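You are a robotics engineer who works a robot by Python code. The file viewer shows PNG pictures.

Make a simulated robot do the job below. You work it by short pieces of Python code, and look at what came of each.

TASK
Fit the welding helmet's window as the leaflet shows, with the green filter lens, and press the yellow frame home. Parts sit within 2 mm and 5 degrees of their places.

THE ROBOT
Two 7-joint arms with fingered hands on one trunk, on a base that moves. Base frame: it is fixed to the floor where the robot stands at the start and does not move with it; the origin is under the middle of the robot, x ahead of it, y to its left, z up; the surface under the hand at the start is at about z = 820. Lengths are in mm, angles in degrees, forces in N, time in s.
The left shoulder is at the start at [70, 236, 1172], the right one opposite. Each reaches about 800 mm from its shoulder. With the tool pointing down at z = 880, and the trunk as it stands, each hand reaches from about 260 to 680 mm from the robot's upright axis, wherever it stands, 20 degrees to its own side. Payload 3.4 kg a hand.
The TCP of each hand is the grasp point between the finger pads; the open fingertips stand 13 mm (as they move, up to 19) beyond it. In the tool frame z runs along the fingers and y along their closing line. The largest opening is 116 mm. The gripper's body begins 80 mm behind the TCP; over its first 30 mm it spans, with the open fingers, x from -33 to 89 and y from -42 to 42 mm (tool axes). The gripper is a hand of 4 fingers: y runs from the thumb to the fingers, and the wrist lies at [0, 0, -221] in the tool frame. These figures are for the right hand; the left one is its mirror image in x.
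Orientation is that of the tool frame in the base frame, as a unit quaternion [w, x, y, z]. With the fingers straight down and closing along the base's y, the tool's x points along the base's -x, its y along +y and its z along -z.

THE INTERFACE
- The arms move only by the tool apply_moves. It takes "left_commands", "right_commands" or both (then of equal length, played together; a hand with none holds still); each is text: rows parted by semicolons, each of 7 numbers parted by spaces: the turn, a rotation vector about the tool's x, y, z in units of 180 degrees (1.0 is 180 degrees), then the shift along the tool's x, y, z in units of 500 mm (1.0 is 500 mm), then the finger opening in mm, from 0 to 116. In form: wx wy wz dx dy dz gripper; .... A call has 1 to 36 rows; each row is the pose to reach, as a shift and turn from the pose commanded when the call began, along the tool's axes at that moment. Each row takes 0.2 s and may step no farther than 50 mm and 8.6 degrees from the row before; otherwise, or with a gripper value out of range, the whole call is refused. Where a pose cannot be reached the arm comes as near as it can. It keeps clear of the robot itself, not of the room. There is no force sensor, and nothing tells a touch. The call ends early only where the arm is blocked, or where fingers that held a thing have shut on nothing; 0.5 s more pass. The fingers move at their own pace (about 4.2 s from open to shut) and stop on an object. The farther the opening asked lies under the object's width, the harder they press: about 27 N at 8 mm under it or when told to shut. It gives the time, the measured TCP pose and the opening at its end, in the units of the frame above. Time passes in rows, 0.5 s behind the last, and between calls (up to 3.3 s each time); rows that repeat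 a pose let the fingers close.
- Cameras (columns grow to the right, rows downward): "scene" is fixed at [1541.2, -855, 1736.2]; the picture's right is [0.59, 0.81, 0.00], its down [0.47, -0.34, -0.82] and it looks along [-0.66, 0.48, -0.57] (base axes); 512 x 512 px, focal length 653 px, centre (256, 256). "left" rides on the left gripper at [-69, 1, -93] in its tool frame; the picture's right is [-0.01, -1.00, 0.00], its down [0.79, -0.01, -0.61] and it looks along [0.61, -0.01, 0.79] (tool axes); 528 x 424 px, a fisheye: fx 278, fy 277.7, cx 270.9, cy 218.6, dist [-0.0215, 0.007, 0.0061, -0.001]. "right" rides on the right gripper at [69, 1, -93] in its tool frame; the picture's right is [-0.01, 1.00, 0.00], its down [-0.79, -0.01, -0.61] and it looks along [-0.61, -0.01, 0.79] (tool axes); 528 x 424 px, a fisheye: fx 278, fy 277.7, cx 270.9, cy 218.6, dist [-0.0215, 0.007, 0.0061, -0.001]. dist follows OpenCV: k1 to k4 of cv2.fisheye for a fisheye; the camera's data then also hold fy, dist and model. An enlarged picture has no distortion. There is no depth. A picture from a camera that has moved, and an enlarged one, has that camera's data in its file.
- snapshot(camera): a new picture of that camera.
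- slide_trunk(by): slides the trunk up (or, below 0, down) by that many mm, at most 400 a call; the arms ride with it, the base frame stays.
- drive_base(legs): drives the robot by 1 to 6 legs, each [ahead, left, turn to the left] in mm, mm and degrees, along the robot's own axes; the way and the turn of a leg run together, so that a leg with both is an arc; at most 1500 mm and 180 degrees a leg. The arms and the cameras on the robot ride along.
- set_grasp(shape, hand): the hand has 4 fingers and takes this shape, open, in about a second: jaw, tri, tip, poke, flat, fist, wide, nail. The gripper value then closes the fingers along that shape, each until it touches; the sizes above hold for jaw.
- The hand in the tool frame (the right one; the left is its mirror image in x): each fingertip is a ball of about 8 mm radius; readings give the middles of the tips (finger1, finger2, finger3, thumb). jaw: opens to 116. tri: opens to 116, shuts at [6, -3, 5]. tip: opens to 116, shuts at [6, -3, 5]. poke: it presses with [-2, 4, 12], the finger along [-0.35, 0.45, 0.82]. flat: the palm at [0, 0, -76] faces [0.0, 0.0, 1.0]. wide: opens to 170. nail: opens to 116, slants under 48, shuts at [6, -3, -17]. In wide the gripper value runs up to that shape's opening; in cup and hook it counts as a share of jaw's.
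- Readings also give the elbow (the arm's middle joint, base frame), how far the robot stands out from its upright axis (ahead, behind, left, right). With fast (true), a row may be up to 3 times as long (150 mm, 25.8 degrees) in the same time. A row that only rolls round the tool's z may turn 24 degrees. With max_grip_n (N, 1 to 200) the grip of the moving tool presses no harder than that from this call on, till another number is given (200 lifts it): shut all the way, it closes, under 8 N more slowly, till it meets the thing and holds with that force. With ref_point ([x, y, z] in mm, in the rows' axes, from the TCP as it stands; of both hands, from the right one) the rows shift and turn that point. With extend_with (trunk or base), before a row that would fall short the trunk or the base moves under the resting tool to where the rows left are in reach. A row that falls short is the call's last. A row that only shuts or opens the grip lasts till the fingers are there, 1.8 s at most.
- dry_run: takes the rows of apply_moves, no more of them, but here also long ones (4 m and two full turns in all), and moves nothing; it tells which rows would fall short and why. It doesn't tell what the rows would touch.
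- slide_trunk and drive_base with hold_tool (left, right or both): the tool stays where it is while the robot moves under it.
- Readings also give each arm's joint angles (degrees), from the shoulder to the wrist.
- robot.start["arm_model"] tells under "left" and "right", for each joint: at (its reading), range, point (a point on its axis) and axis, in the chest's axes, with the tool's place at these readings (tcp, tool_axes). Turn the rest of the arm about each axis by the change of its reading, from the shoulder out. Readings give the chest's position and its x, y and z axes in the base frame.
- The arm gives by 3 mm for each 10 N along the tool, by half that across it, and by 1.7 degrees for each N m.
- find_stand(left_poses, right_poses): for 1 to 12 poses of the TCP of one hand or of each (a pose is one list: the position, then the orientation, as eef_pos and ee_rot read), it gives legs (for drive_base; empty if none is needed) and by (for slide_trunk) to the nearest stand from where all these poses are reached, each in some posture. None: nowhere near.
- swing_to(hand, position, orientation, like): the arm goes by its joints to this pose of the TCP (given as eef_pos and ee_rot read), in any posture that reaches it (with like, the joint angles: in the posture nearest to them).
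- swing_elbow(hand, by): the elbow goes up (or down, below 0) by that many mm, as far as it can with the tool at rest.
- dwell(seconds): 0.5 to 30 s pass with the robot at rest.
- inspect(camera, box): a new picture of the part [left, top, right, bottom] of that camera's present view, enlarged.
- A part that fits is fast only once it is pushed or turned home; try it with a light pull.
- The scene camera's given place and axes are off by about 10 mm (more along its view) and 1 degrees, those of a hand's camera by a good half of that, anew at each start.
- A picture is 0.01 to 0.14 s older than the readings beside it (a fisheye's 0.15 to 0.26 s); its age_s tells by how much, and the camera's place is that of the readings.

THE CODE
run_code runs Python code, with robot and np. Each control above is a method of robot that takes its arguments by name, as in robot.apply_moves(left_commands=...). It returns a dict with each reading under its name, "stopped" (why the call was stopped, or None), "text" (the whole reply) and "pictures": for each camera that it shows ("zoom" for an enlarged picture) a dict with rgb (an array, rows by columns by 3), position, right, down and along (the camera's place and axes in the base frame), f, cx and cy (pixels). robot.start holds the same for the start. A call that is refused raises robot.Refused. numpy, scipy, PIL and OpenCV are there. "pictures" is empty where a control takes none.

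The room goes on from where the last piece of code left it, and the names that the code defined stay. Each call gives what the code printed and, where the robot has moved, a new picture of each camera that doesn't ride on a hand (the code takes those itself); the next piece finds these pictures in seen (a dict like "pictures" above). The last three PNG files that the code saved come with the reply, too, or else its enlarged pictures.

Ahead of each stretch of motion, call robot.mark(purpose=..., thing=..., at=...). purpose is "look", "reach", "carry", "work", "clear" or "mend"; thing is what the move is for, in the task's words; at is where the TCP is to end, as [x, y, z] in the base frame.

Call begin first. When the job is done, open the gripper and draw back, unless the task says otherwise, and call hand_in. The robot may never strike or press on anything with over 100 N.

Request:
begin()

```text
The code runs in /workdir/runs/start0.
t: 0.0
left_eef_pos: [569.9, 9.1, 1113.6]
left_ee_rot: [-0.001, 0.0, 1.0, 0.0]
left_finger_gap: 116.0
left_shape: jaw
left_fingertips: [[-19.5, 66.2, 5.2], [18.2, 66.8, 4.5], [19.4, -65.4, 5.0], [-19.1, -66.3, 4.6]]
left_joint angles: [106.6, -6.5, -84.5, 32.3, -84.0, 105.7, -49.5]
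left_elbow: [326.7, 178.6, 1252.3]
right_eef_pos: [365.2, -303.5, 1107.7]
right_ee_rot: [-0.001, 0.0, 1.0, 0.001]
right_finger_gap: 115.8
right_shape: jaw
right_fingertips: [[19.5, 65.8, 4.1], [-19.1, 65.6, 4.8], [-19.4, -66.2, 4.5], [18.4, -66.0, 5.4]]
right_joint angles: [-0.3, 125.4, 17.6, 120.1, -51.4, 85.2, 124.2]
right_elbow: [98.4, -453.3, 1337.2]
trunk travel left (down, up): [-678.0, 262.0]
robot x, y, heading: [-2.3, 3.5, -0.0]
stands out: [666.0, 263.0, 293.0, 534.0]
chest position: [3.2, -1.2, 1171.9]
chest axes: [[1.0, 0.0, -0.0026], [0.0, 1.0, 0.0014], [0.0026, -0.0014, 1.0]]
at 0 s; pictures: scene
```

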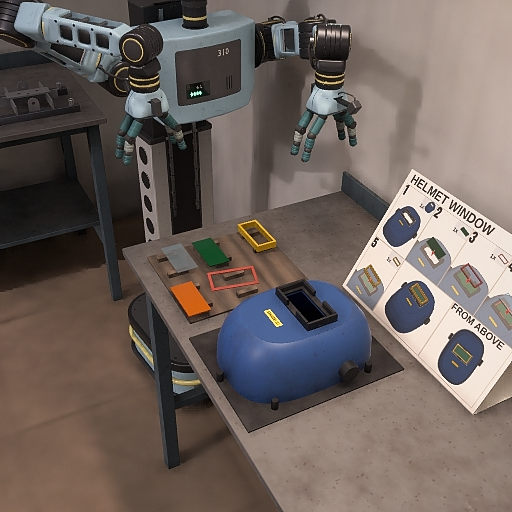

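```python
from PIL import Image
import cv2
def save(p,name): Image.fromarray(np.asarray(p['rgb']).astype(np.uint8)).save(name)
r=robot.inspect(camera='scene',box=[340,160,512,420]); print(r['text']); print(r['pictures']['zoom']['rgb'].shape); save(r['pictures']['zoom'],'a.png')
r=robot.inspect(camera='scene',box=[140,195,310,330]); save(r['pictures']['zoom'],'b.png');Zb=r['pictures']['zoom']
r=robot.inspect(camera='scene',box=[255,260,355,345]); save(r['pictures']['zoom'],'c.png');Zh=r['pictures']['zoom']
print({k:v for k,v in Zh.items() if k!='rgb'})
print(robot.start.keys())
```

```text
1.97 times; it has an f, cx and cy of its own
(512, 512, 3)
{'position': array([1541.2, -855. , 1736.2]), 'right': array([0.5864, 0.8101, 0.    ]), 'down': array([ 0.4651, -0.3367, -0.8187]), 'along': array([-0.6632,  0.4801, -0.5742]), 'f': 3343.0, 'cx': 5.1, 'cy': 17.9, 'age_s': 0.074}
dict_keys(['stopped', 'text', 't', 'left_eef_pos', 'left_ee_rot', 'left_finger_gap', 'left_shape', 'left_fingertips', 'left_joint angles', 'left_elbow', 'right_eef_pos', 'right_ee_rot', 'right_finger_gap', 'right_shape', 'right_fingertips', 'right_joint angles', 'right_elbow', 'trunk travel left (down, up)', 'robot x, y, heading', 'stands out', 'chest position', 'chest axes', 'pictures', 'arm_model'])
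at 0 s; pictures: a.png, b.png, c.png
```

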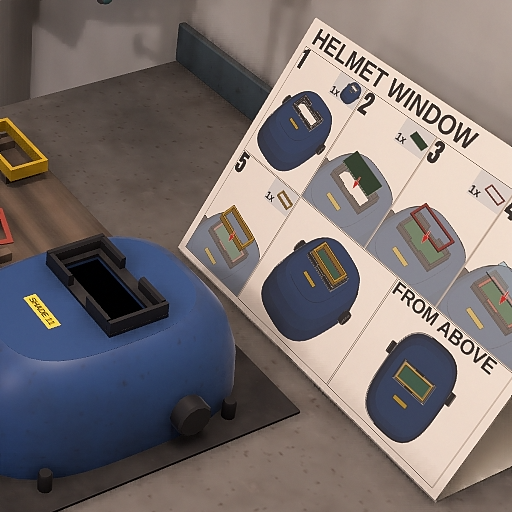

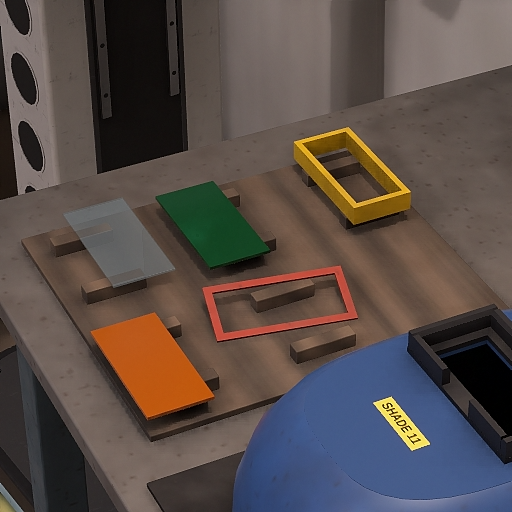

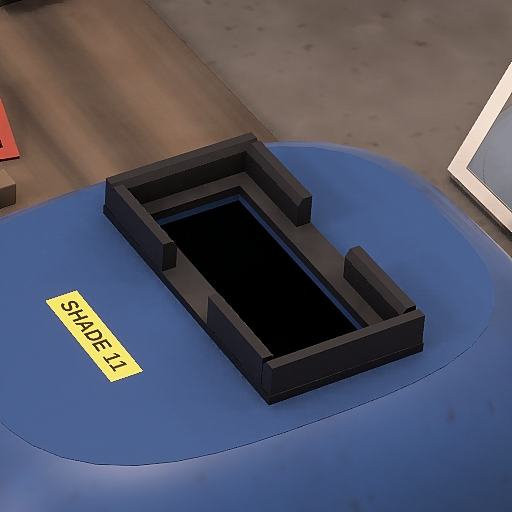

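```python
L0=robot.snapshot(camera='left')['pictures']['left']; save(L0,'a.png')
R0=robot.snapshot(camera='right')['pictures']['right']; save(R0,'b.png')
print({k:v for k,v in L0.items() if k!='rgb'})
print({k:v for k,v in R0.items() if k!='rgb'})
r=robot.inspect(camera='scene',box=[412,205,512,335]); save(r['pictures']['zoom'],'c.png')
print(robot.start['arm_model'])
```

```text
{'position': array([ 639. ,    8.1, 1206.3]), 'right': array([ 0.0093, -1.    , -0.0016]), 'down': array([-0.7937, -0.0083,  0.6083]), 'along': array([-0.6083, -0.0043, -0.7937]), 'f': 278.0, 'cx': 270.9, 'cy': 218.6, 'fy': 277.7, 'dist': array([-0.0215,  0.007 ,  0.0061, -0.001 ]), 'model': 'fisheye', 'age_s': 0.228}
{'position': array([ 297.3, -304.2, 1199. ]), 'right': array([0.0073, 1.    , 0.0019]), 'down': array([ 0.7944, -0.007 ,  0.6073]), 'along': array([ 0.6073, -0.003 , -0.7944]), 'f': 278.0, 'cx': 270.9, 'cy': 218.6, 'fy': 277.7, 'dist': array([-0.0215,  0.007 ,  0.0061, -0.001 ]), 'model': 'fisheye', 'age_s': 0.227}
{'left': {'at': [106.58, -6.46, -84.49, 32.35, -84.0, 105.71, -49.52], 'range': [[-66.0, 170.0], [-23.0, 147.0], [-147.0, 147.0], [2.0, 144.0], [-164.0, 164.0], [-115.0, 115.0], [-172.0, 172.0]], 'point': [[66.9, 170.8, 0.0], [66.9, 237.7, -0.1], [145.0, 228.5, 23.4], [323.3, 178.7, 80.0], [412.2, 140.3, 109.6], [563.2, 11.5, 166.2], [563.4, 11.4, 111.2]], 'axis': [[0.0, -1.0, 0.0014], [-0.288, 0.0013, 0.9576], [-0.9516, 0.1122, -0.2863], [0.2763, -0.0967, -0.9562], [-0.7317, 0.6239, -0.2745], [0.6486, 0.7611, 0.0012], [-0.0037, 0.0016, 1.0]], 'slides': [False, False, False, False, False, False, False], 'tcp': [564.1, 11.2, -55.2], 'tool_axes': [[-1.0, -0.0009, -0.0037], [-0.0008, 1.0, -0.0016], [0.0037, -0.0016, -1.0]]}, 'right': {'at': [-0.31, 125.43, 17.56, 120.07, -51.43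, 85.21, 124.18], 'range': [[-66.0, 170.0], [-23.0, 147.0], [-147.0, 147.0], [2.0, 144.0], [-164.0, 164.0], [-115.0, 115.0], [-172.0, 172.0]], 'point': [[66.9, -167.6, 0.5], [66.9, -234.5, 0.6], [67.0, -301.3, 48.2], [94.7, -452.1, 166.4], [188.6, -415.4, 176.5], [358.8, -300.0, 159.8], [359.0, -300.1, 104.8]], 'axis': [[0.0, -1.0, 0.0014], [-1.0, 0.0, 0.0027], [0.0016, -0.814, 0.5809], [-0.2996, 0.5538, 0.7769], [0.8249, 0.5595, -0.0808], [-0.5616, 0.8274, -0.0038], [0.0043, -0.0016, -1.0]], 'slides': [False, False, False, False, False, False, False], 'tcp': [359.8, -300.3, -61.6], 'tool_axes': [[-1.0, 0.0002, -0.0043], [0.0002, 1.0, -0.0016], [0.0043, -0.0016, -1.0]]}}
at 0 s; pictures: a.png, b.png, c.png
```

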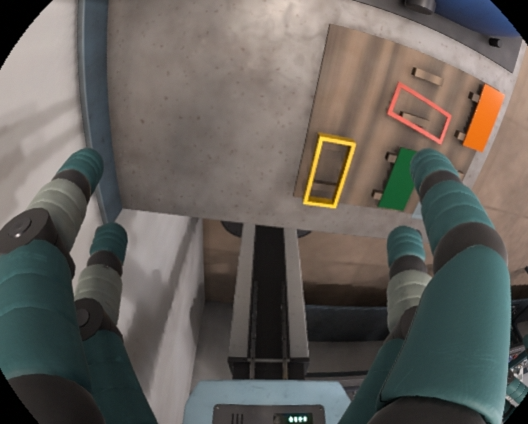

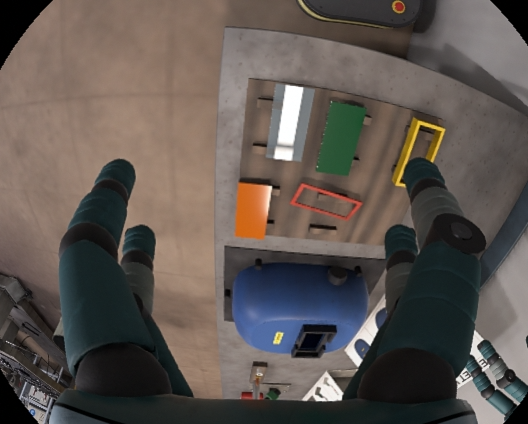

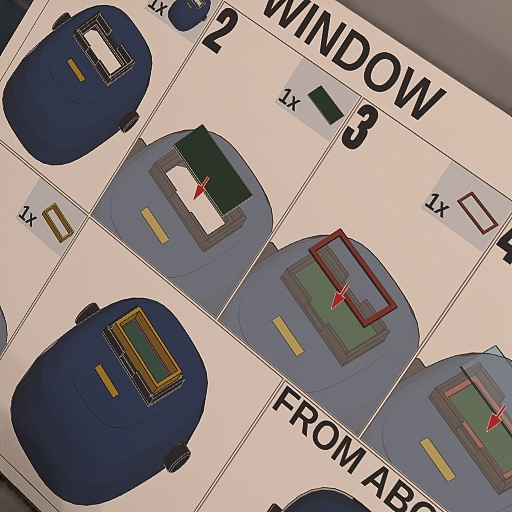

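```python
def insp(cam,box,name=None):
    p=robot.inspect(camera=cam,box=box)['pictures']['zoom']
    if name: save(p,name)
    return p
R1=insp('right',[230,70,380,220],'a.png')
R2=insp('right',[275,305,355,375],'b.png')
L1=insp('left',[290,70,460,230],'c.png')
for p in (R1,R2,L1): print({k:v for k,v in p.items() if k!='rgb'},p['rgb'].shape)
```

```text
{'position': array([ 297.3, -304.2, 1199. ]), 'right': array([0.0073, 1.    , 0.0019]), 'down': array([ 0.7944, -0.007 ,  0.6073]), 'along': array([ 0.6073, -0.003 , -0.7944]), 'f': 821.9, 'cx': 139.7, 'cy': 523.6, 'age_s': 0.227} (528, 528, 3)
{'position': array([ 297.3, -304.2, 1199. ]), 'right': array([0.0073, 1.    , 0.0019]), 'down': array([ 0.7944, -0.007 ,  0.6073]), 'along': array([ 0.6073, -0.003 , -0.7944]), 'f': 1552.9, 'cx': -23.6, 'cy': -499.7, 'age_s': 0.227} (528, 528, 3)
{'position': array([ 639. ,    8.1, 1206.3]), 'right': array([ 0.0093, -1.    , -0.0016]), 'down': array([-0.7937, -0.0083,  0.6083]), 'along': array([-0.6083, -0.0043, -0.7937]), 'f': 606.6, 'cx': -41.8, 'cy': 472.9, 'age_s': 0.228} (528, 528, 3)
at 0 s; pictures: a.png, b.png, c.png
```

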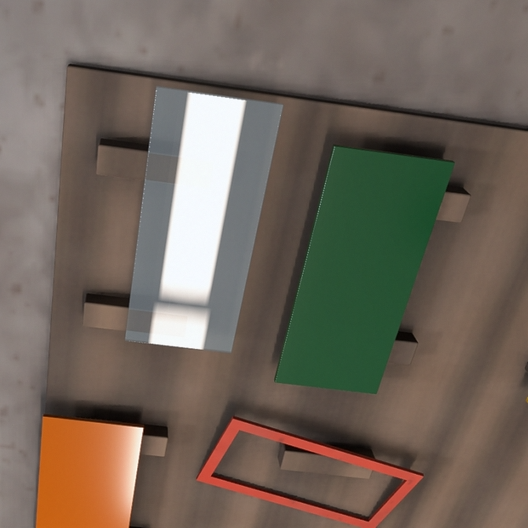

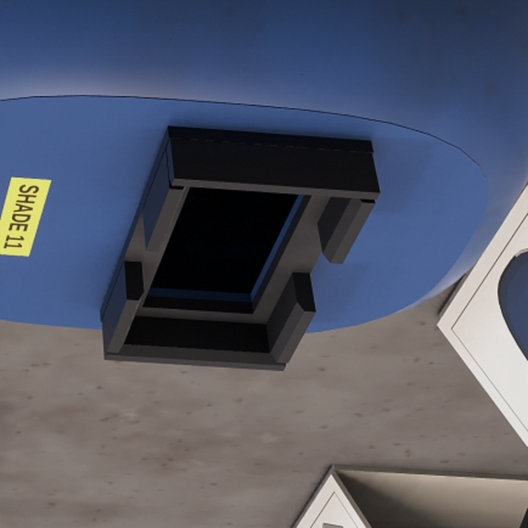

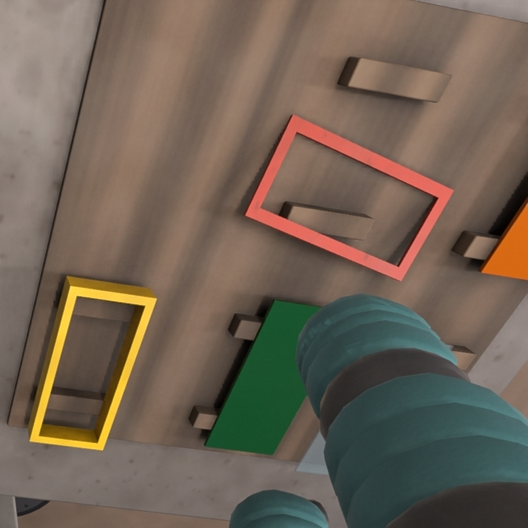

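```python
Sg=insp('scene',[195,240,275,320],'a.png')
Rg=insp('right',[283,160,373,250],'b.png')
Lg=insp('left',[375,65,465,155],'c.png')
```

```text
at 0 s; pictures: a.png, b.png, c.png
```

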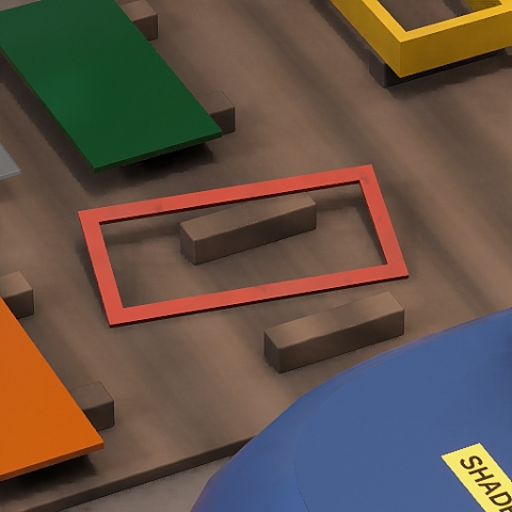

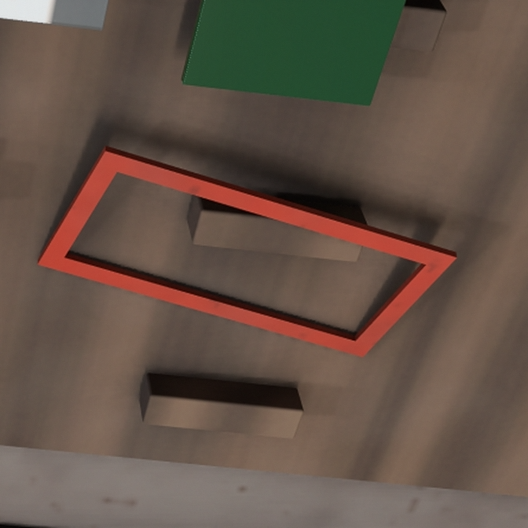

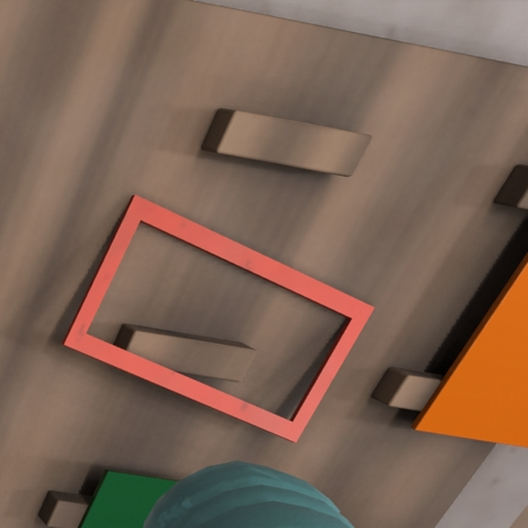

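```python
np.set_printoptions(precision=2,suppress=True,linewidth=160)
def camR(p): return np.array([p['right'],p['down'],p['along']],float).T
def raycam(p,u,v):
    if p.get('model')=='fisheye':
        K=np.array([[p['f'],0,p['cx']],[0,p['fy'],p['cy']],[0,0,1]])
        q=cv2.fisheye.undistortPoints(np.array([[[u,v]]],float),K,np.array(p['dist'],float))[0,0]
        d=np.array([q[0],q[1],1])
    else: d=np.array([(u-p['cx'])/p['f'],(v-p['cy'])/p['f'],1])
    return d/np.linalg.norm(d)
def ray(p,u,v): 
    d=camR(p)@raycam(p,u,v); return np.array(p['position'],float),d/np.linalg.norm(d)
def tri(obs):
    A=np.zeros((3,3));b=np.zeros(3);rs=[]
    for p,u,v in obs:
        o,d=ray(p,u,v);M=np.eye(3)-np.outer(d,d);A+=M;b+=M@o;rs.append((o,M))
    X=np.linalg.solve(A,b)
    return X,np.array([np.linalg.norm(M@(X-o)) for o,M in rs])
def onz(p,u,v,z):
    o,d=ray(p,u,v);return o+d*(z-o[2])/d[2]
def proj(p,X):
    c=camR(p).T@(np.array(X,float)-p['position'])
    if p.get('model')=='fisheye':
        K=np.array([[p['f'],0,p['cx']],[0,p['fy'],p['cy']],[0,0,1]])
        return cv2.fisheye.projectPoints(c.reshape(1,1,3),np.zeros(3),np.zeros(3),K,np.array(p['dist'],float))[0][0,0]
    return np.array([p['cx']+p['f']*c[0]/c[2],p['cy']+p['f']*c[1]/c[2]])
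G=[[(Sg,79,212),(Rg,106,151),(Lg,296,441)],[(Sg,372,165),(Rg,457,256),(Lg,65,344)],[(Sg,408,274),(Rg,363,356),(Lg,135,195)],[(Sg,110,324),(Rg,39,264),(Lg,374,308)]]
for g in G: print(tri(g),tri(g[1:]))
Sgr=insp('scene',[150,225,240,315],'a.png')
Sy=insp('scene',[225,205,290,270],'b.png')
Ly=insp('left',[290,125,380,215],'c.png')
```

```text
(array([ 508.89, -253.45,  849.07]), array([8.9 , 8.82, 4.84])) (array([ 508.1 , -260.14,  840.6 ]), array([2.91, 2.91]))
(array([ 545.1 , -151.11,  846.34]), array([9.21, 8.43, 4.21])) (array([ 544.42, -156.23,  838.12]), array([2.25, 2.25]))
(array([ 591.68, -167.54,  832.97]), array([8.37, 8.36, 4.58])) (array([ 592.58, -172.4 ,  823.72]), array([2.81, 2.81]))
(array([ 555.02, -269.67,  835.51]), array([8.13, 8.66, 5.3 ])) (array([ 555.46, -276.3 ,  826.63]), array([3.56, 3.56]))
at 0 s; pictures: a.png, b.png, c.png
```

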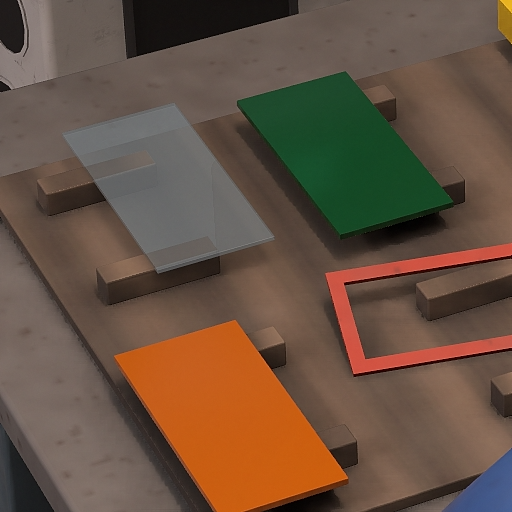

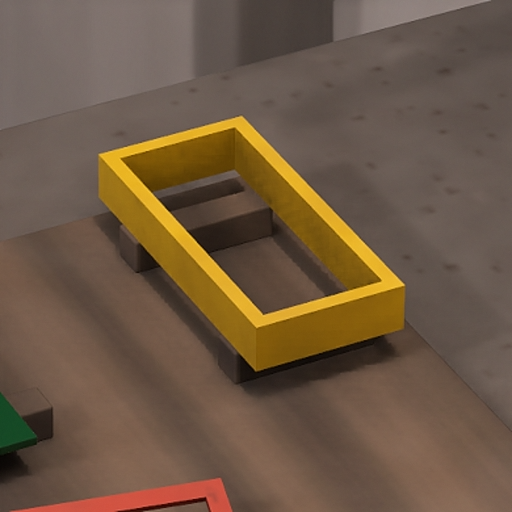

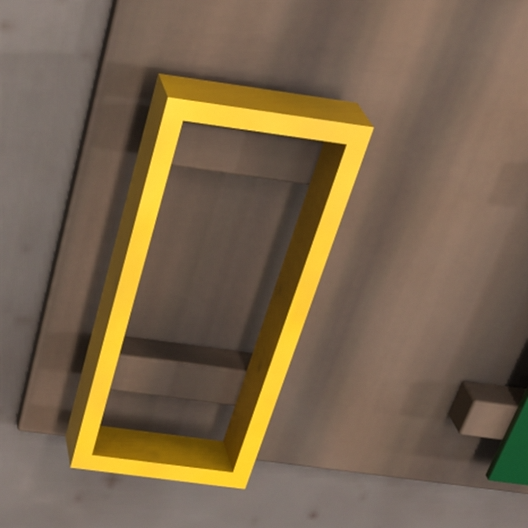

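```python
Rgr=insp('right',[300,92,390,182],'a.png')
Ry=insp('right',[378,105,468,195],'b.png')
Lgr=insp('left',[362,135,452,225],'c.png')
```

```text
at 0 s; pictures: a.png, b.png, c.png
```

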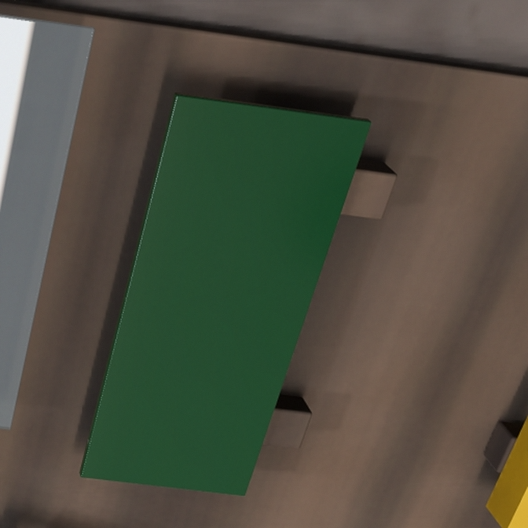

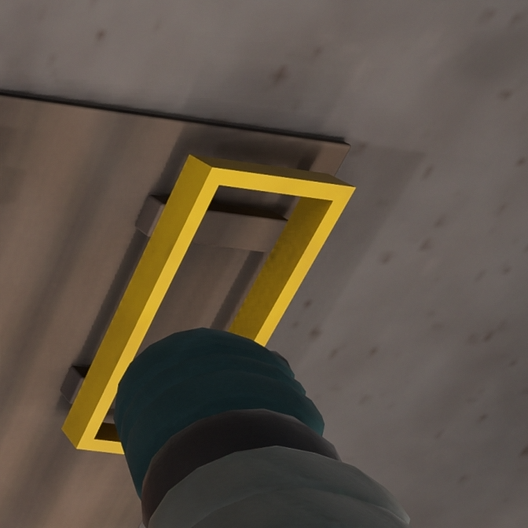

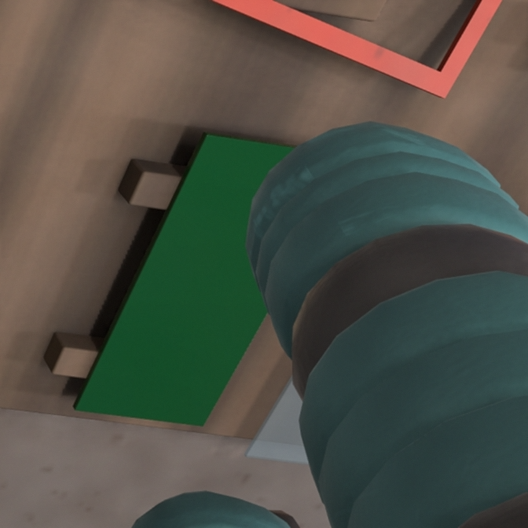

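```python
from scipy.spatial.transform import Rotation as Rot
from scipy.optimize import least_squares
for p in (Zb,Zh,Sg,Sgr,Sy): p['cam']='scene'
for p in (R0,R1,R2,Rg,Rgr,Ry): p['cam']='right'
for p in (L0,L1,Lg,Lgr,Ly): p['cam']='left'
CAL={'scene':np.zeros(6),'left':np.zeros(6),'right':np.zeros(6)}
def orth(R):
    u,s,vt=np.linalg.svd(R);return u@vt
def corr(p,cal=None):
    c=(cal or CAL)[p['cam']]
    R=orth(camR(p)); q=dict(p)
    q['position']=p['position']+R@c[:3]
    R2_=R@Rot.from_rotvec(np.radians(c[3:])).as_matrix()
    q['right'],q['down'],q['along']=R2_.T
    return q
OBS={
'g0':G[0],'g1':G[1],'g2':G[2],'g3':G[3],
'gr0':[(Sgr,237,101),(Rgr,177,97),(Lgr,204,425)],
'gr1':[(Sgr,346,72),(Rgr,371,122),(Lgr,77,410)],
'gr2':[(Sgr,453,204),(Rgr,245,495),(Lgr,206,135)],
'gr3':[(Sgr,340,234),(Rgr,82,477)],
'y0':[(Sy,99,155),(Ry,212,168),(Ly,246,489)],
'y1':[(Sy,241,116),(Ry,356,188),(Ly,76,468)],
'y2':[(Sy,405,284),(Ly,167,97)],
'y3':[(Sy,257,327),(Ry,77,449),(Ly,374,127)],
'c0':[(Sgr,63,133),(R1,156,88)],
'c1':[(Sgr,174,103),(R1,283,104),(Lgr,247,456)],
'c2':[(Sgr,274,238),(R1,231,352)],
'c3':[(Sgr,160,271),(R1,125,340)],
'p0':[(Zh,106,179),(R2,174,179)],
'p1':[(Zh,253,133),(R2,381,194)],
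'p2':[(Zh,425,315),(R2,283,371)],
'p3':[(Zh,272,370),(R2,104,360)],
'b0':[(Zb,21,241),(R1,68,67)],
'b1':[(Ry,349,144),(Ly,21,428)],
}
names=list(OBS)
def res(x):
    cal={'scene':x[:6],'left':x[6:12],'right':x[12:18]}
    P={n:x[18+3*i:21+3*i] for i,n in enumerate(names)}
    r=[x[:3]/np.array([8,8,14]),x[3:6]/0.8,x[6:9]/4,x[9:12]/0.5,x[12:15]/4,x[15:18]/0.5]
    cache={}
    for n in names:
        for p,u,v in OBS[n]:
            if id(p) not in cache: cache[id(p)]=corr(p,cal)
            r.append((proj(cache[id(p)],P[n])-[u,v])/1.0)
    for g in ('gr','y','c','p'):
        zs=np.array([P[g+str(i)][2] for i in range(4)]); r.append((zs-zs.mean())/0.2)
    return np.concatenate(r)
x0=np.concatenate([np.zeros(18)]+[tri(OBS[n])[0] for n in names])
s=least_squares(res,x0)
print(s.cost,s.x[:18].reshape(3,6))
P={n:s.x[18+3*i:21+3*i] for i,n in enumerate(names)}
for n in names: print(n,P[n])
for g in ('g','gr','y','c','p'):
    Q=np.array([P[g+str(i)] for i in range(4)])
    print(g,Q.mean(0),[ (round(np.linalg.norm(Q[(i+1)%4]-Q[i]),1), round(np.degrees(np.arctan2(*(Q[(i+1)%4]-Q[i])[1::-1])),1)) for i in range(4)])
CAL={'scene':s.x[:6],'left':s.x[6:12],'right':s.x[12:18]}
```

```text
17.74512877270452 [[ -1.21   0.45 -15.02  -0.3   -0.26  -1.04]
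 [  2.53  -1.56   6.77   0.14  -0.08  -0.08]
 [  3.45   5.17  -3.24  -0.29  -0.28  -0.04]]
g0 [ 511.56 -256.52  844.34]
g1 [ 547.2  -153.56  844.52]
g2 [ 593.93 -169.87  831.2 ]
g3 [ 558.07 -272.74  831.07]
gr0 [ 384.   -222.61  843.69]
gr1 [ 390.54 -172.06  843.7 ]
gr2 [ 498.21 -186.34  843.55]
gr3 [ 491.44 -237.04  843.77]
y0 [396.   -95.73 857.59]
y1 [402.82 -45.33 857.81]
y2 [510.82 -58.76 857.69]
y3 [ 504.04 -110.09  857.67]
c0 [ 361.82 -295.64  842.28]
c1 [ 368.18 -245.04  842.22]
c2 [ 475.99 -259.65  842.17]
c3 [ 469.54 -309.84  842.18]
p0 [ 754.79 -245.42  955.68]
p1 [ 763.82 -180.87  955.72]
p2 [ 884.88 -197.62  955.86]
p3 [ 876.6  -261.98  955.73]
b0 [ 356.52 -331.57  826.84]
b1 [396.55 -32.19 827.43]
g [ 552.69 -213.17  837.78] [(np.float64(109.0), np.float64(70.9)), (np.float64(51.3), np.float64(-19.2)), (np.float64(108.9), np.float64(-109.2)), (np.float64(51.0), np.float64(160.8))]
gr [ 441.05 -204.51  843.68] [(np.float64(51.0), np.float64(82.6)), (np.float64(108.6), np.float64(-7.6)), (np.float64(51.1), np.float64(-97.6)), (np.float64(108.4), np.float64(172.4))]
y [453.42 -77.48 857.69] [(np.float64(50.9), np.float64(82.3)), (np.float64(108.8), np.float64(-7.1)), (np.float64(51.8), np.float64(-97.5)), (np.float64(109.0), np.float64(172.4))]
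c [ 418.88 -277.54  842.21] [(np.float64(51.0), np.float64(82.8)), (np.float64(108.8), np.float64(-7.7)), (np.float64(50.6), np.float64(-97.3)), (np.float64(108.6), np.float64(172.5))]
p [ 820.03 -221.47  955.75] [(np.float64(65.2), np.float64(82.0)), (np.float64(122.2), np.float64(-7.9)), (np.float64(64.9), np.float64(-97.3)), (np.float64(122.9), np.float64(172.3))]
at 0 s; pictures: none, as the robot has not moved
```

```python
Sbase=insp('scene',[90,240,330,480],'a.png'); Sbase['cam']='scene'
Lb=insp('left',[170,170,370,370],'b.png'); Lb['cam']='left'
Rb=insp('right',[180,0,480,160],'c.png'); Rb['cam']='right'
def quat(R): 
    q=Rot.from_matrix(R).as_quat(); return [float(q[3]),float(q[0]),float(q[1]),float(q[2])]
def Rdown(yaw): return Rot.from_euler('z',yaw,degrees=True).as_matrix()@np.diag([-1.,1,-1])
poses=[[441,-204,845]+quat(Rdown(-7.6)),[419,-277,845]+quat(Rdown(-7.6)),[453,-77,850]+quat(Rdown(-7.6)),[553,-213,838]+quat(Rdown(71)),[820,-221,940]+quat(Rdown(-7.6)),[820,-221,1010]+quat(Rdown(-7.6))]
print(robot.find_stand(right_poses=poses))
print(robot.find_stand(left_poses=poses))
```

```text
{'stopped': None, 'text': 'legs: [[225.0, -600.0, 0.0], [0.0, 0.0, 90.0]]\nby: 0.0', 'legs': [[225.0, -600.0, 0.0], [0.0, 0.0, 90.0]], 'by': 0.0, 'pictures': {}}
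{'stopped': None, 'text': 'legs: [[450.0, -600.0, 0.0]]\nby: 100.0', 'legs': [[450.0, -600.0, 0.0]], 'by': 100.0, 'pictures': {}}
at 0 s; pictures: scene, a.png, b.png, c.png
```

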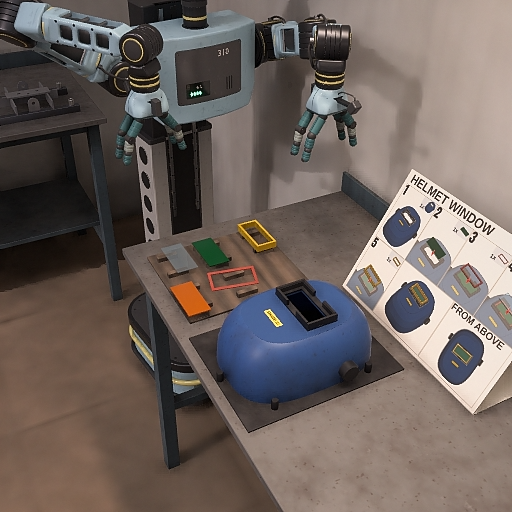

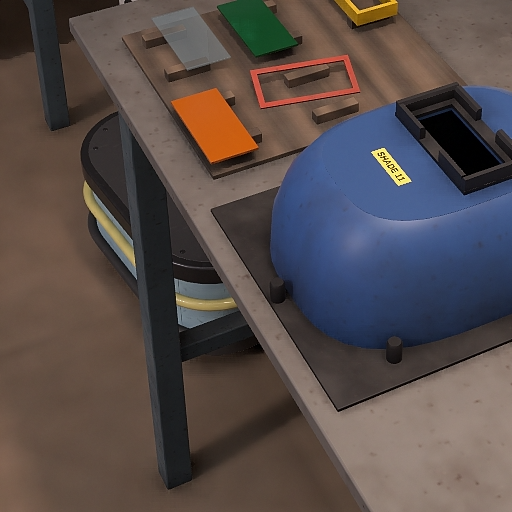

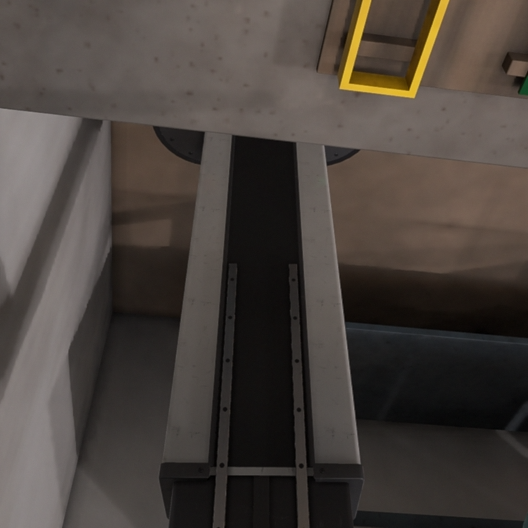

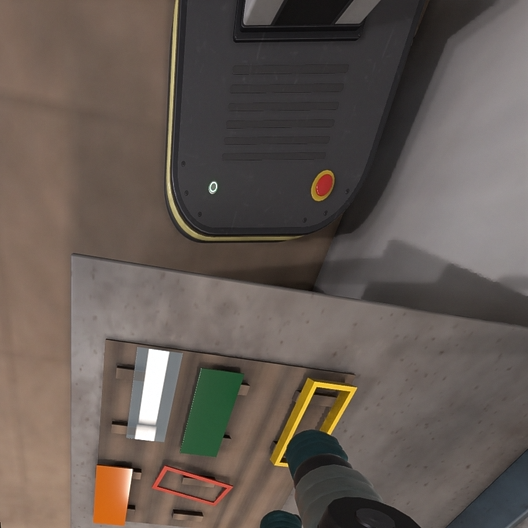

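```python
S0=robot.start['pictures']['scene']; S0['cam']='scene'
def oz(p,u,v,z): return onz(corr(p),u,v,z)
print('table corner',oz(Sbase,70,17,820),oz(Rb,72,254,820))
print('table long edge',oz(Sbase,368,511,820),oz(S0,283,511,820),oz(Rb,70,527,820))
print('table short edge',oz(Rb,527,324,820))
print('leg foot',oz(Sbase,168,489,0),oz(Sbase,191,481,0),oz(Sbase,158,472,0))
print('other leg foot',oz(Sbase,50,130,0),oz(Sbase,69,125,0))
print('other bench top',oz(S0,106,118,820),oz(S0,0,141,820),oz(S0,70,66,820))
for z in (250,300):
  print('base',oz(Rb,166,180,z),oz(Rb,200,242,z),oz(Rb,280,241,z),oz(Rb,172,5,z),oz(Rb,378,170,z))
print('wall',oz(Rb,318,262,0),oz(Lb,112,150,0),oz(Lb,112,300,0))
print('leaflet',oz(S0,343,287,820),oz(S0,473,414,820))
for X in [(0,-600,0),(500,-700,0),(500,-1000,0),(200,-1000,0),(-300,-700,0),(800,-700,0),(800,-1000,0)]: print(X,proj(corr(S0),X),proj(corr(R0),X))
Image.fromarray(R0['rgb']).resize((1056,848),Image.BICUBIC).save('a.png')
Image.fromarray(L0['rgb']).resize((1056,848),Image.BICUBIC).save('b.png')
```

```text
table corner [ 277.44 -358.71  820.  ] [ 281.67 -360.73  820.  ]
table long edge [1018.68 -462.71  820.  ] [1084.17 -469.75  820.  ] [ 648.32 -413.06  820.  ]
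table short edge [346.49 140.67 820.  ]
leg foot [ 347.93 -328.94    0.  ] [ 354.92 -293.98    0.  ] [ 312.95 -326.63    0.  ]
other leg foot [-518.05 -114.41    0.  ] [-511.31  -76.86    0.  ]
other bench top [-476.19  -60.43  820.  ] [-495.34 -419.84  820.  ] [-1041.53    37.61   820.  ]
base [ 132.27 -224.59  250.  ] [ 236.15 -135.64  250.  ] [236.26  57.92 250.  ] [ -80.13 -227.15  250.  ] [122.08 236.92 250.  ]
base [ 141.03 -228.58  300.  ] [ 239.46 -144.29  300.  ] [239.57  39.14 300.  ] [ -60.25 -231.01  300.  ] [131.37 208.76 300.  ]
wall [270.74 286.67  -0.  ] [-375.53  390.16    0.  ] [-987.56  476.69    0.  ]
leaflet [703.77 -10.1  820.  ] [1123.87  -63.24  820.  ]
(0, -600, 0) [ 45.57 435.38] [196.31 -23.38]
(500, -700, 0) [ 76.09 573.08] [181.27  87.96]
(500, -1000, 0) [-37.16 639.3 ] [123.29  96.8 ]
(200, -1000, 0) [-66.63 546.85] [114.38  36.76]
(-300, -700, 0) [-12.38 392.23] [171.67 -79.27]
(800, -700, 0) [124.54 672.12] [189.36 148.26]
(800, -1000, 0) [  0.45 757.25] [135.14 152.67]
at 0 s; pictures: a.png, b.png
```

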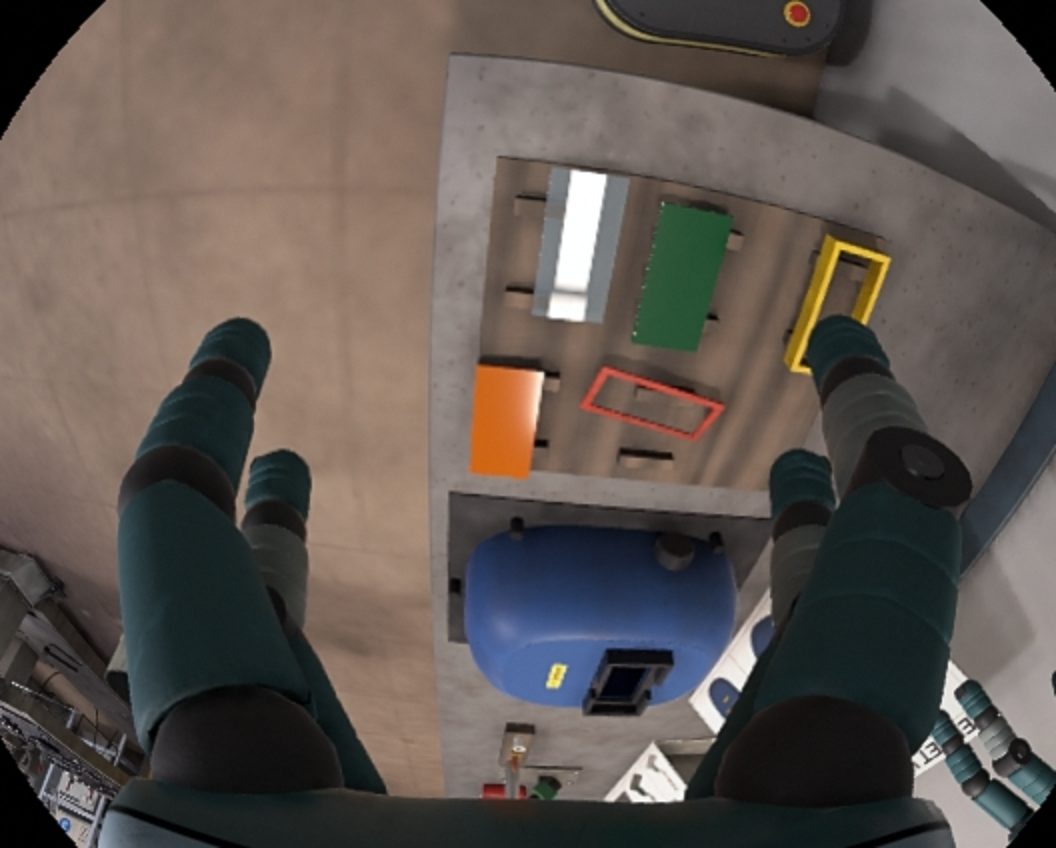

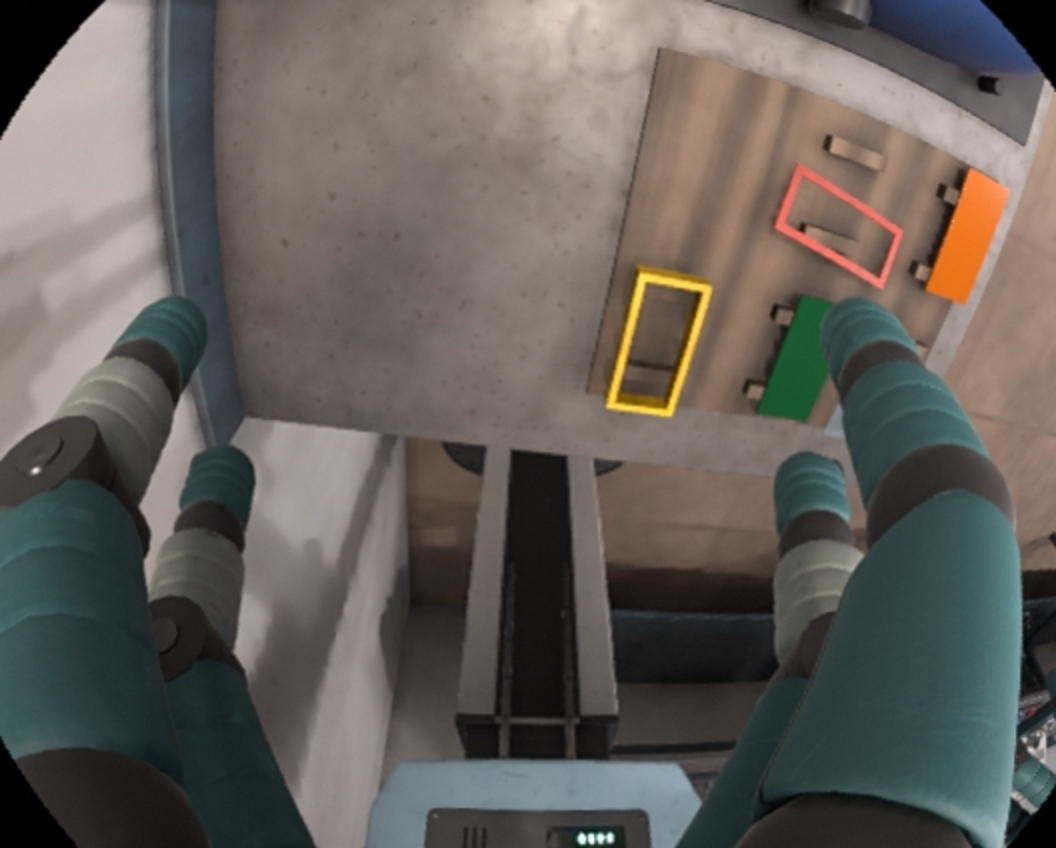

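```python
_=insp('scene',[283,85,368,170],'a.png')
_=insp('scene',[108,85,193,170],'b.png')
Sp=insp('scene',[265,262,350,347],'c.png'); Sp['cam']='scene'
```

```text
at 0 s; pictures: a.png, b.png, c.png
```

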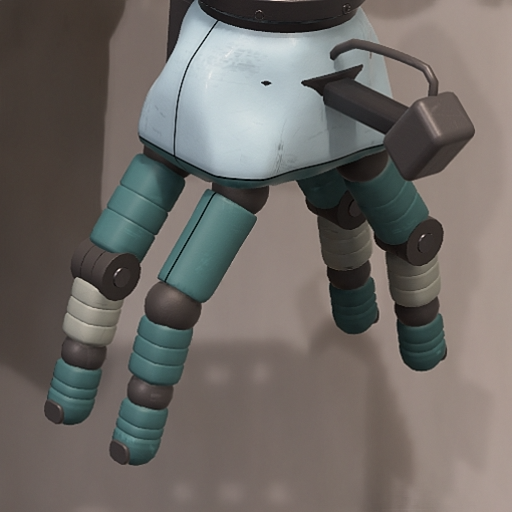

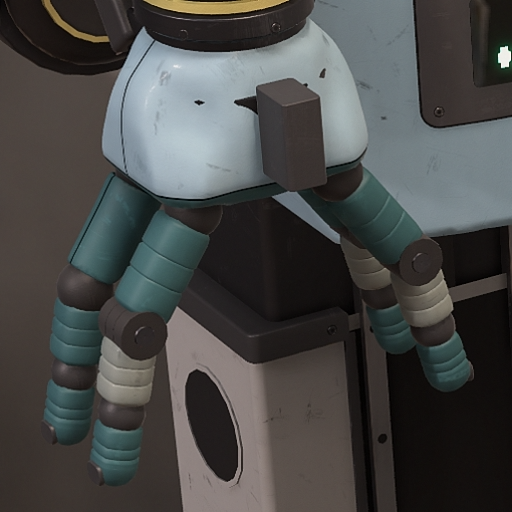

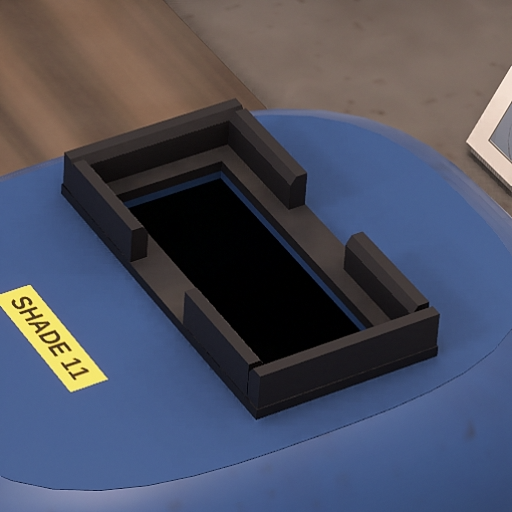

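```python
yawP=-7.7
eu=np.array([np.cos(np.radians(yawP)),np.sin(np.radians(yawP)),0]); ev=np.array([-eu[1],eu[0],0]); ez=np.array([0,0,1.])
PC=np.array([820.03,-221.47,955.75])
def onplane(p,u,v,X0,n):
    o,d=ray(corr(p),u,v); return o+d*((X0-o)@n)/(d@n)
def loc(X): return np.array([(X-PC)@eu,(X-PC)@ev,X[2]-PC[2]])
for uv in [(258,377),(257,408),(257,418),(132,232),(132,262),(184,295),(184,321),(64,153),(62,185),(62,193)]:
    print(uv,loc(onplane(Sp,*uv,PC-32.5*ev,ev)))
Image.fromarray(Sp['rgb'][80:440,40:460]).resize((1260,1080),Image.BICUBIC).point(lambda x:min(255,int(255*(x/255)**0.6))).save('a.png')
AM=robot.start['arm_model']
def fk(hand,q):
    m=AM[hand];R=np.eye(3);t=np.zeros(3);pts=[];axs=[]
    for i in range(7):
        a=np.array(m['axis'][i]);a=a/np.linalg.norm(a);p=np.array(m['point'][i])
        pts.append(R@p+t);axs.append(R@a)
        Ri=Rot.from_rotvec(a*np.radians(q[i]-m['at'][i])).as_matrix()
        t=R@(p-Ri@p)+t;R=R@Ri
    return R@np.array(m['tcp'])+t,R@orth(np.array(m['tool_axes']).T),np.array(pts),np.array(axs)
for h in AM:
    _,_,pts,_=fk(h,AM[h]['at']);print(h,np.linalg.norm(pts[3]-pts[1]),np.linalg.norm(pts[5]-pts[3]))
```

```text
(258, 377) [ 60.26 -32.5   -0.65]
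(257, 408) [ 61.01 -32.5  -12.56]
(257, 418) [ 61.43 -32.5  -16.29]
(132, 232) [-16.91 -32.5   -0.55]
(132, 262) [-15.98 -32.5  -12.17]
(184, 295) [ 15.91 -32.5   -1.79]
(184, 321) [ 16.83 -32.5  -11.67]
(64, 153) [-61.65 -32.5   -0.19]
(62, 185) [-62.17 -32.5  -13.84]
(62, 193) [-61.98 -32.5  -17.04]
left 275.0235808071737 304.8578193191049
right 274.9767990212993 304.8389410820081
at 0 s; pictures: a.png
```

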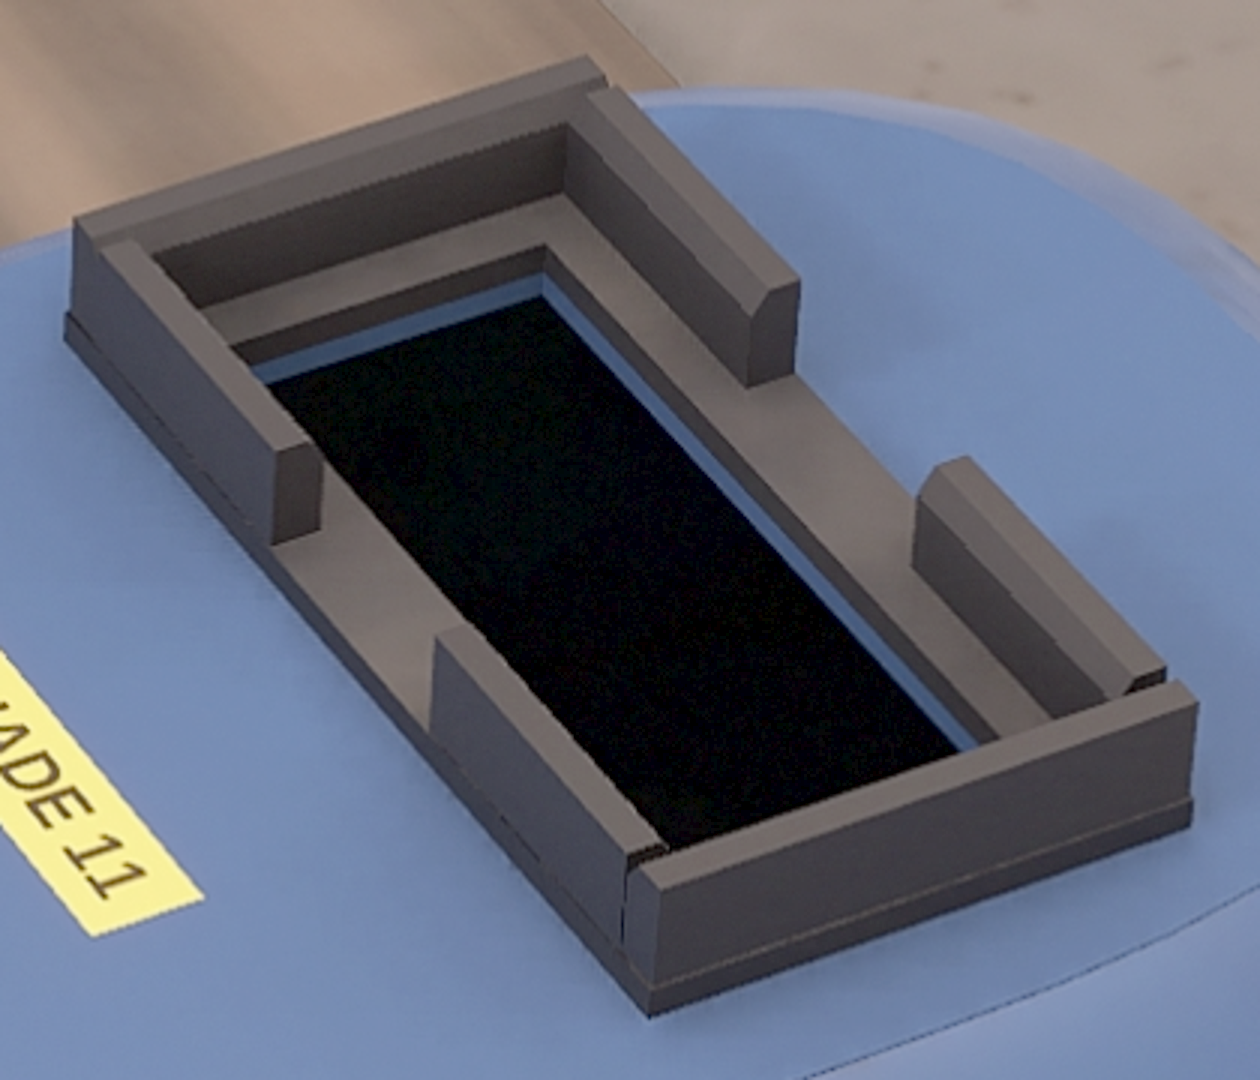

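```python
def q2R(q): return Rot.from_quat([q[1],q[2],q[3],q[0]]).as_matrix()
def row(p0,R0_,p,R,g):
    w=Rot.from_matrix(R0_.T@R).as_rotvec()/np.pi; d=R0_.T@(np.array(p)-p0)/500
    return ' '.join('%.6f'%x for x in list(w)+list(d))+' %.2f'%g
def Rz(a): return Rot.from_euler('z',a,degrees=True).as_matrix()
st=robot.start
p0=np.array(st['left_eef_pos']);Rl0=q2R(st['left_ee_rot'])
def test(bx,by,h):
    W=[([820,-221,1080],172.4),([441,-204,960],172.4),([441,-204,845],172.4),([441,-204,1000],172.4),([820,-221,1000],172.4),([820,-221,950],172.4),([820,-221,1000],172.4),([553,-213,950],71),([553,-213,825],71),([553,-213,1000],71),([820,-221,1000],172.4),([419,-277,1000],172.4),([419,-277,830],172.4),([820,-221,1000],172.4),([453,-77,1000],172.4),([453,-77,850],172.4)]
    rows=[row(p0,Rl0,Rz(-h)@(np.array(p)-[bx,by,0]),Rdown(y-h),80) for p,y in W]
    print(robot.dry_run(left_commands=';'.join(rows))['text'])
test(600,-760,45)
```

```text
every row is in reach
left fingertips at the last pose, as now bent (base frame): [[313.0, 562.0, 845.0], [336.0, 532.0, 845.0], [441.0, 612.0, 845.0], [418.0, 642.0, 845.0]]
at 0 s; pictures: scene
```

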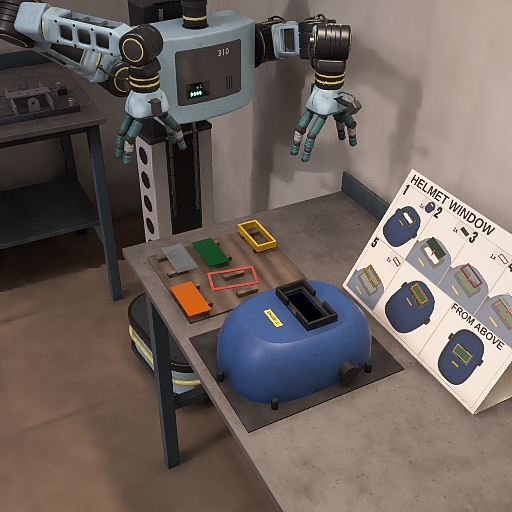

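```python
def show(r):
    print({k:r[k] for k in ('stopped','t','left_eef_pos','left_ee_rot','left_finger_gap','left_fingertips','left_joint angles','left_elbow','robot x, y, heading','chest position') if k in r})
robot.mark(purpose='reach',thing='green filter lens',at=[997,-351,1114])
r=robot.drive_base(legs=[[-20,-620,0],[533,-376,45]]); print(r['text']); last=r
def snap(cam='left',name=None):
    p=robot.snapshot(camera=cam)['pictures'][cam]; p['cam']=cam
    if name: Image.fromarray(p['rgb']).resize((p['rgb'].shape[1]*2,p['rgb'].shape[0]*2),Image.BICUBIC).save(name)
    return p
def insp(cam,box,name=None):
    p=robot.inspect(camera=cam,box=[int(round(b)) for b in box])['pictures']['zoom']; p['cam']=cam
    if name: save(p,name)
    return p
L2=snap('left','a.png'); R3=snap('right','b.png')
```

```text
t: 7.5
left_eef_pos: [1000.9, -336.7, 1113.5]
left_ee_rot: [-0.002, -0.386, 0.923, 0.001]
left_finger_gap: 116.0
left_shape: jaw
left_fingertips: [[-19.5, 66.2, 5.2], [18.2, 66.8, 4.5], [19.4, -65.4, 5.0], [-19.1, -66.3, 4.6]]
left_joint angles: [106.6, -6.6, -84.5, 32.1, -84.0, 105.8, -49.6]
left_elbow: [710.5, -387.9, 1248.8]
right_eef_pos: [1079.0, -702.4, 1107.3]
right_ee_rot: [-0.002, -0.384, 0.923, 0.001]
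right_finger_gap: 115.8
right_shape: jaw
right_fingertips: [[19.5, 65.8, 4.1], [-19.1, 65.6, 4.8], [-19.4, -66.2, 4.5], [18.4, -66.0, 5.4]]
right_joint angles: [-0.4, 125.4, 17.6, 119.9, -51.4, 85.3, 124.1]
right_elbow: [995.0, -996.5, 1336.4]
trunk travel left (down, up): [-678.0, 262.0]
robot x, y, heading: [603.5, -748.0, 45.3]
stands out: [666.0, 263.0, 292.0, 534.0]
chest position: [609.6, -746.7, 1172.9]
chest axes: [[0.7043, 0.7099, -0.0032], [-0.7099, 0.7043, 0.0017], [0.0034, 0.001, 1.0]]
at 7 s; pictures: scene, a.png, b.png
```

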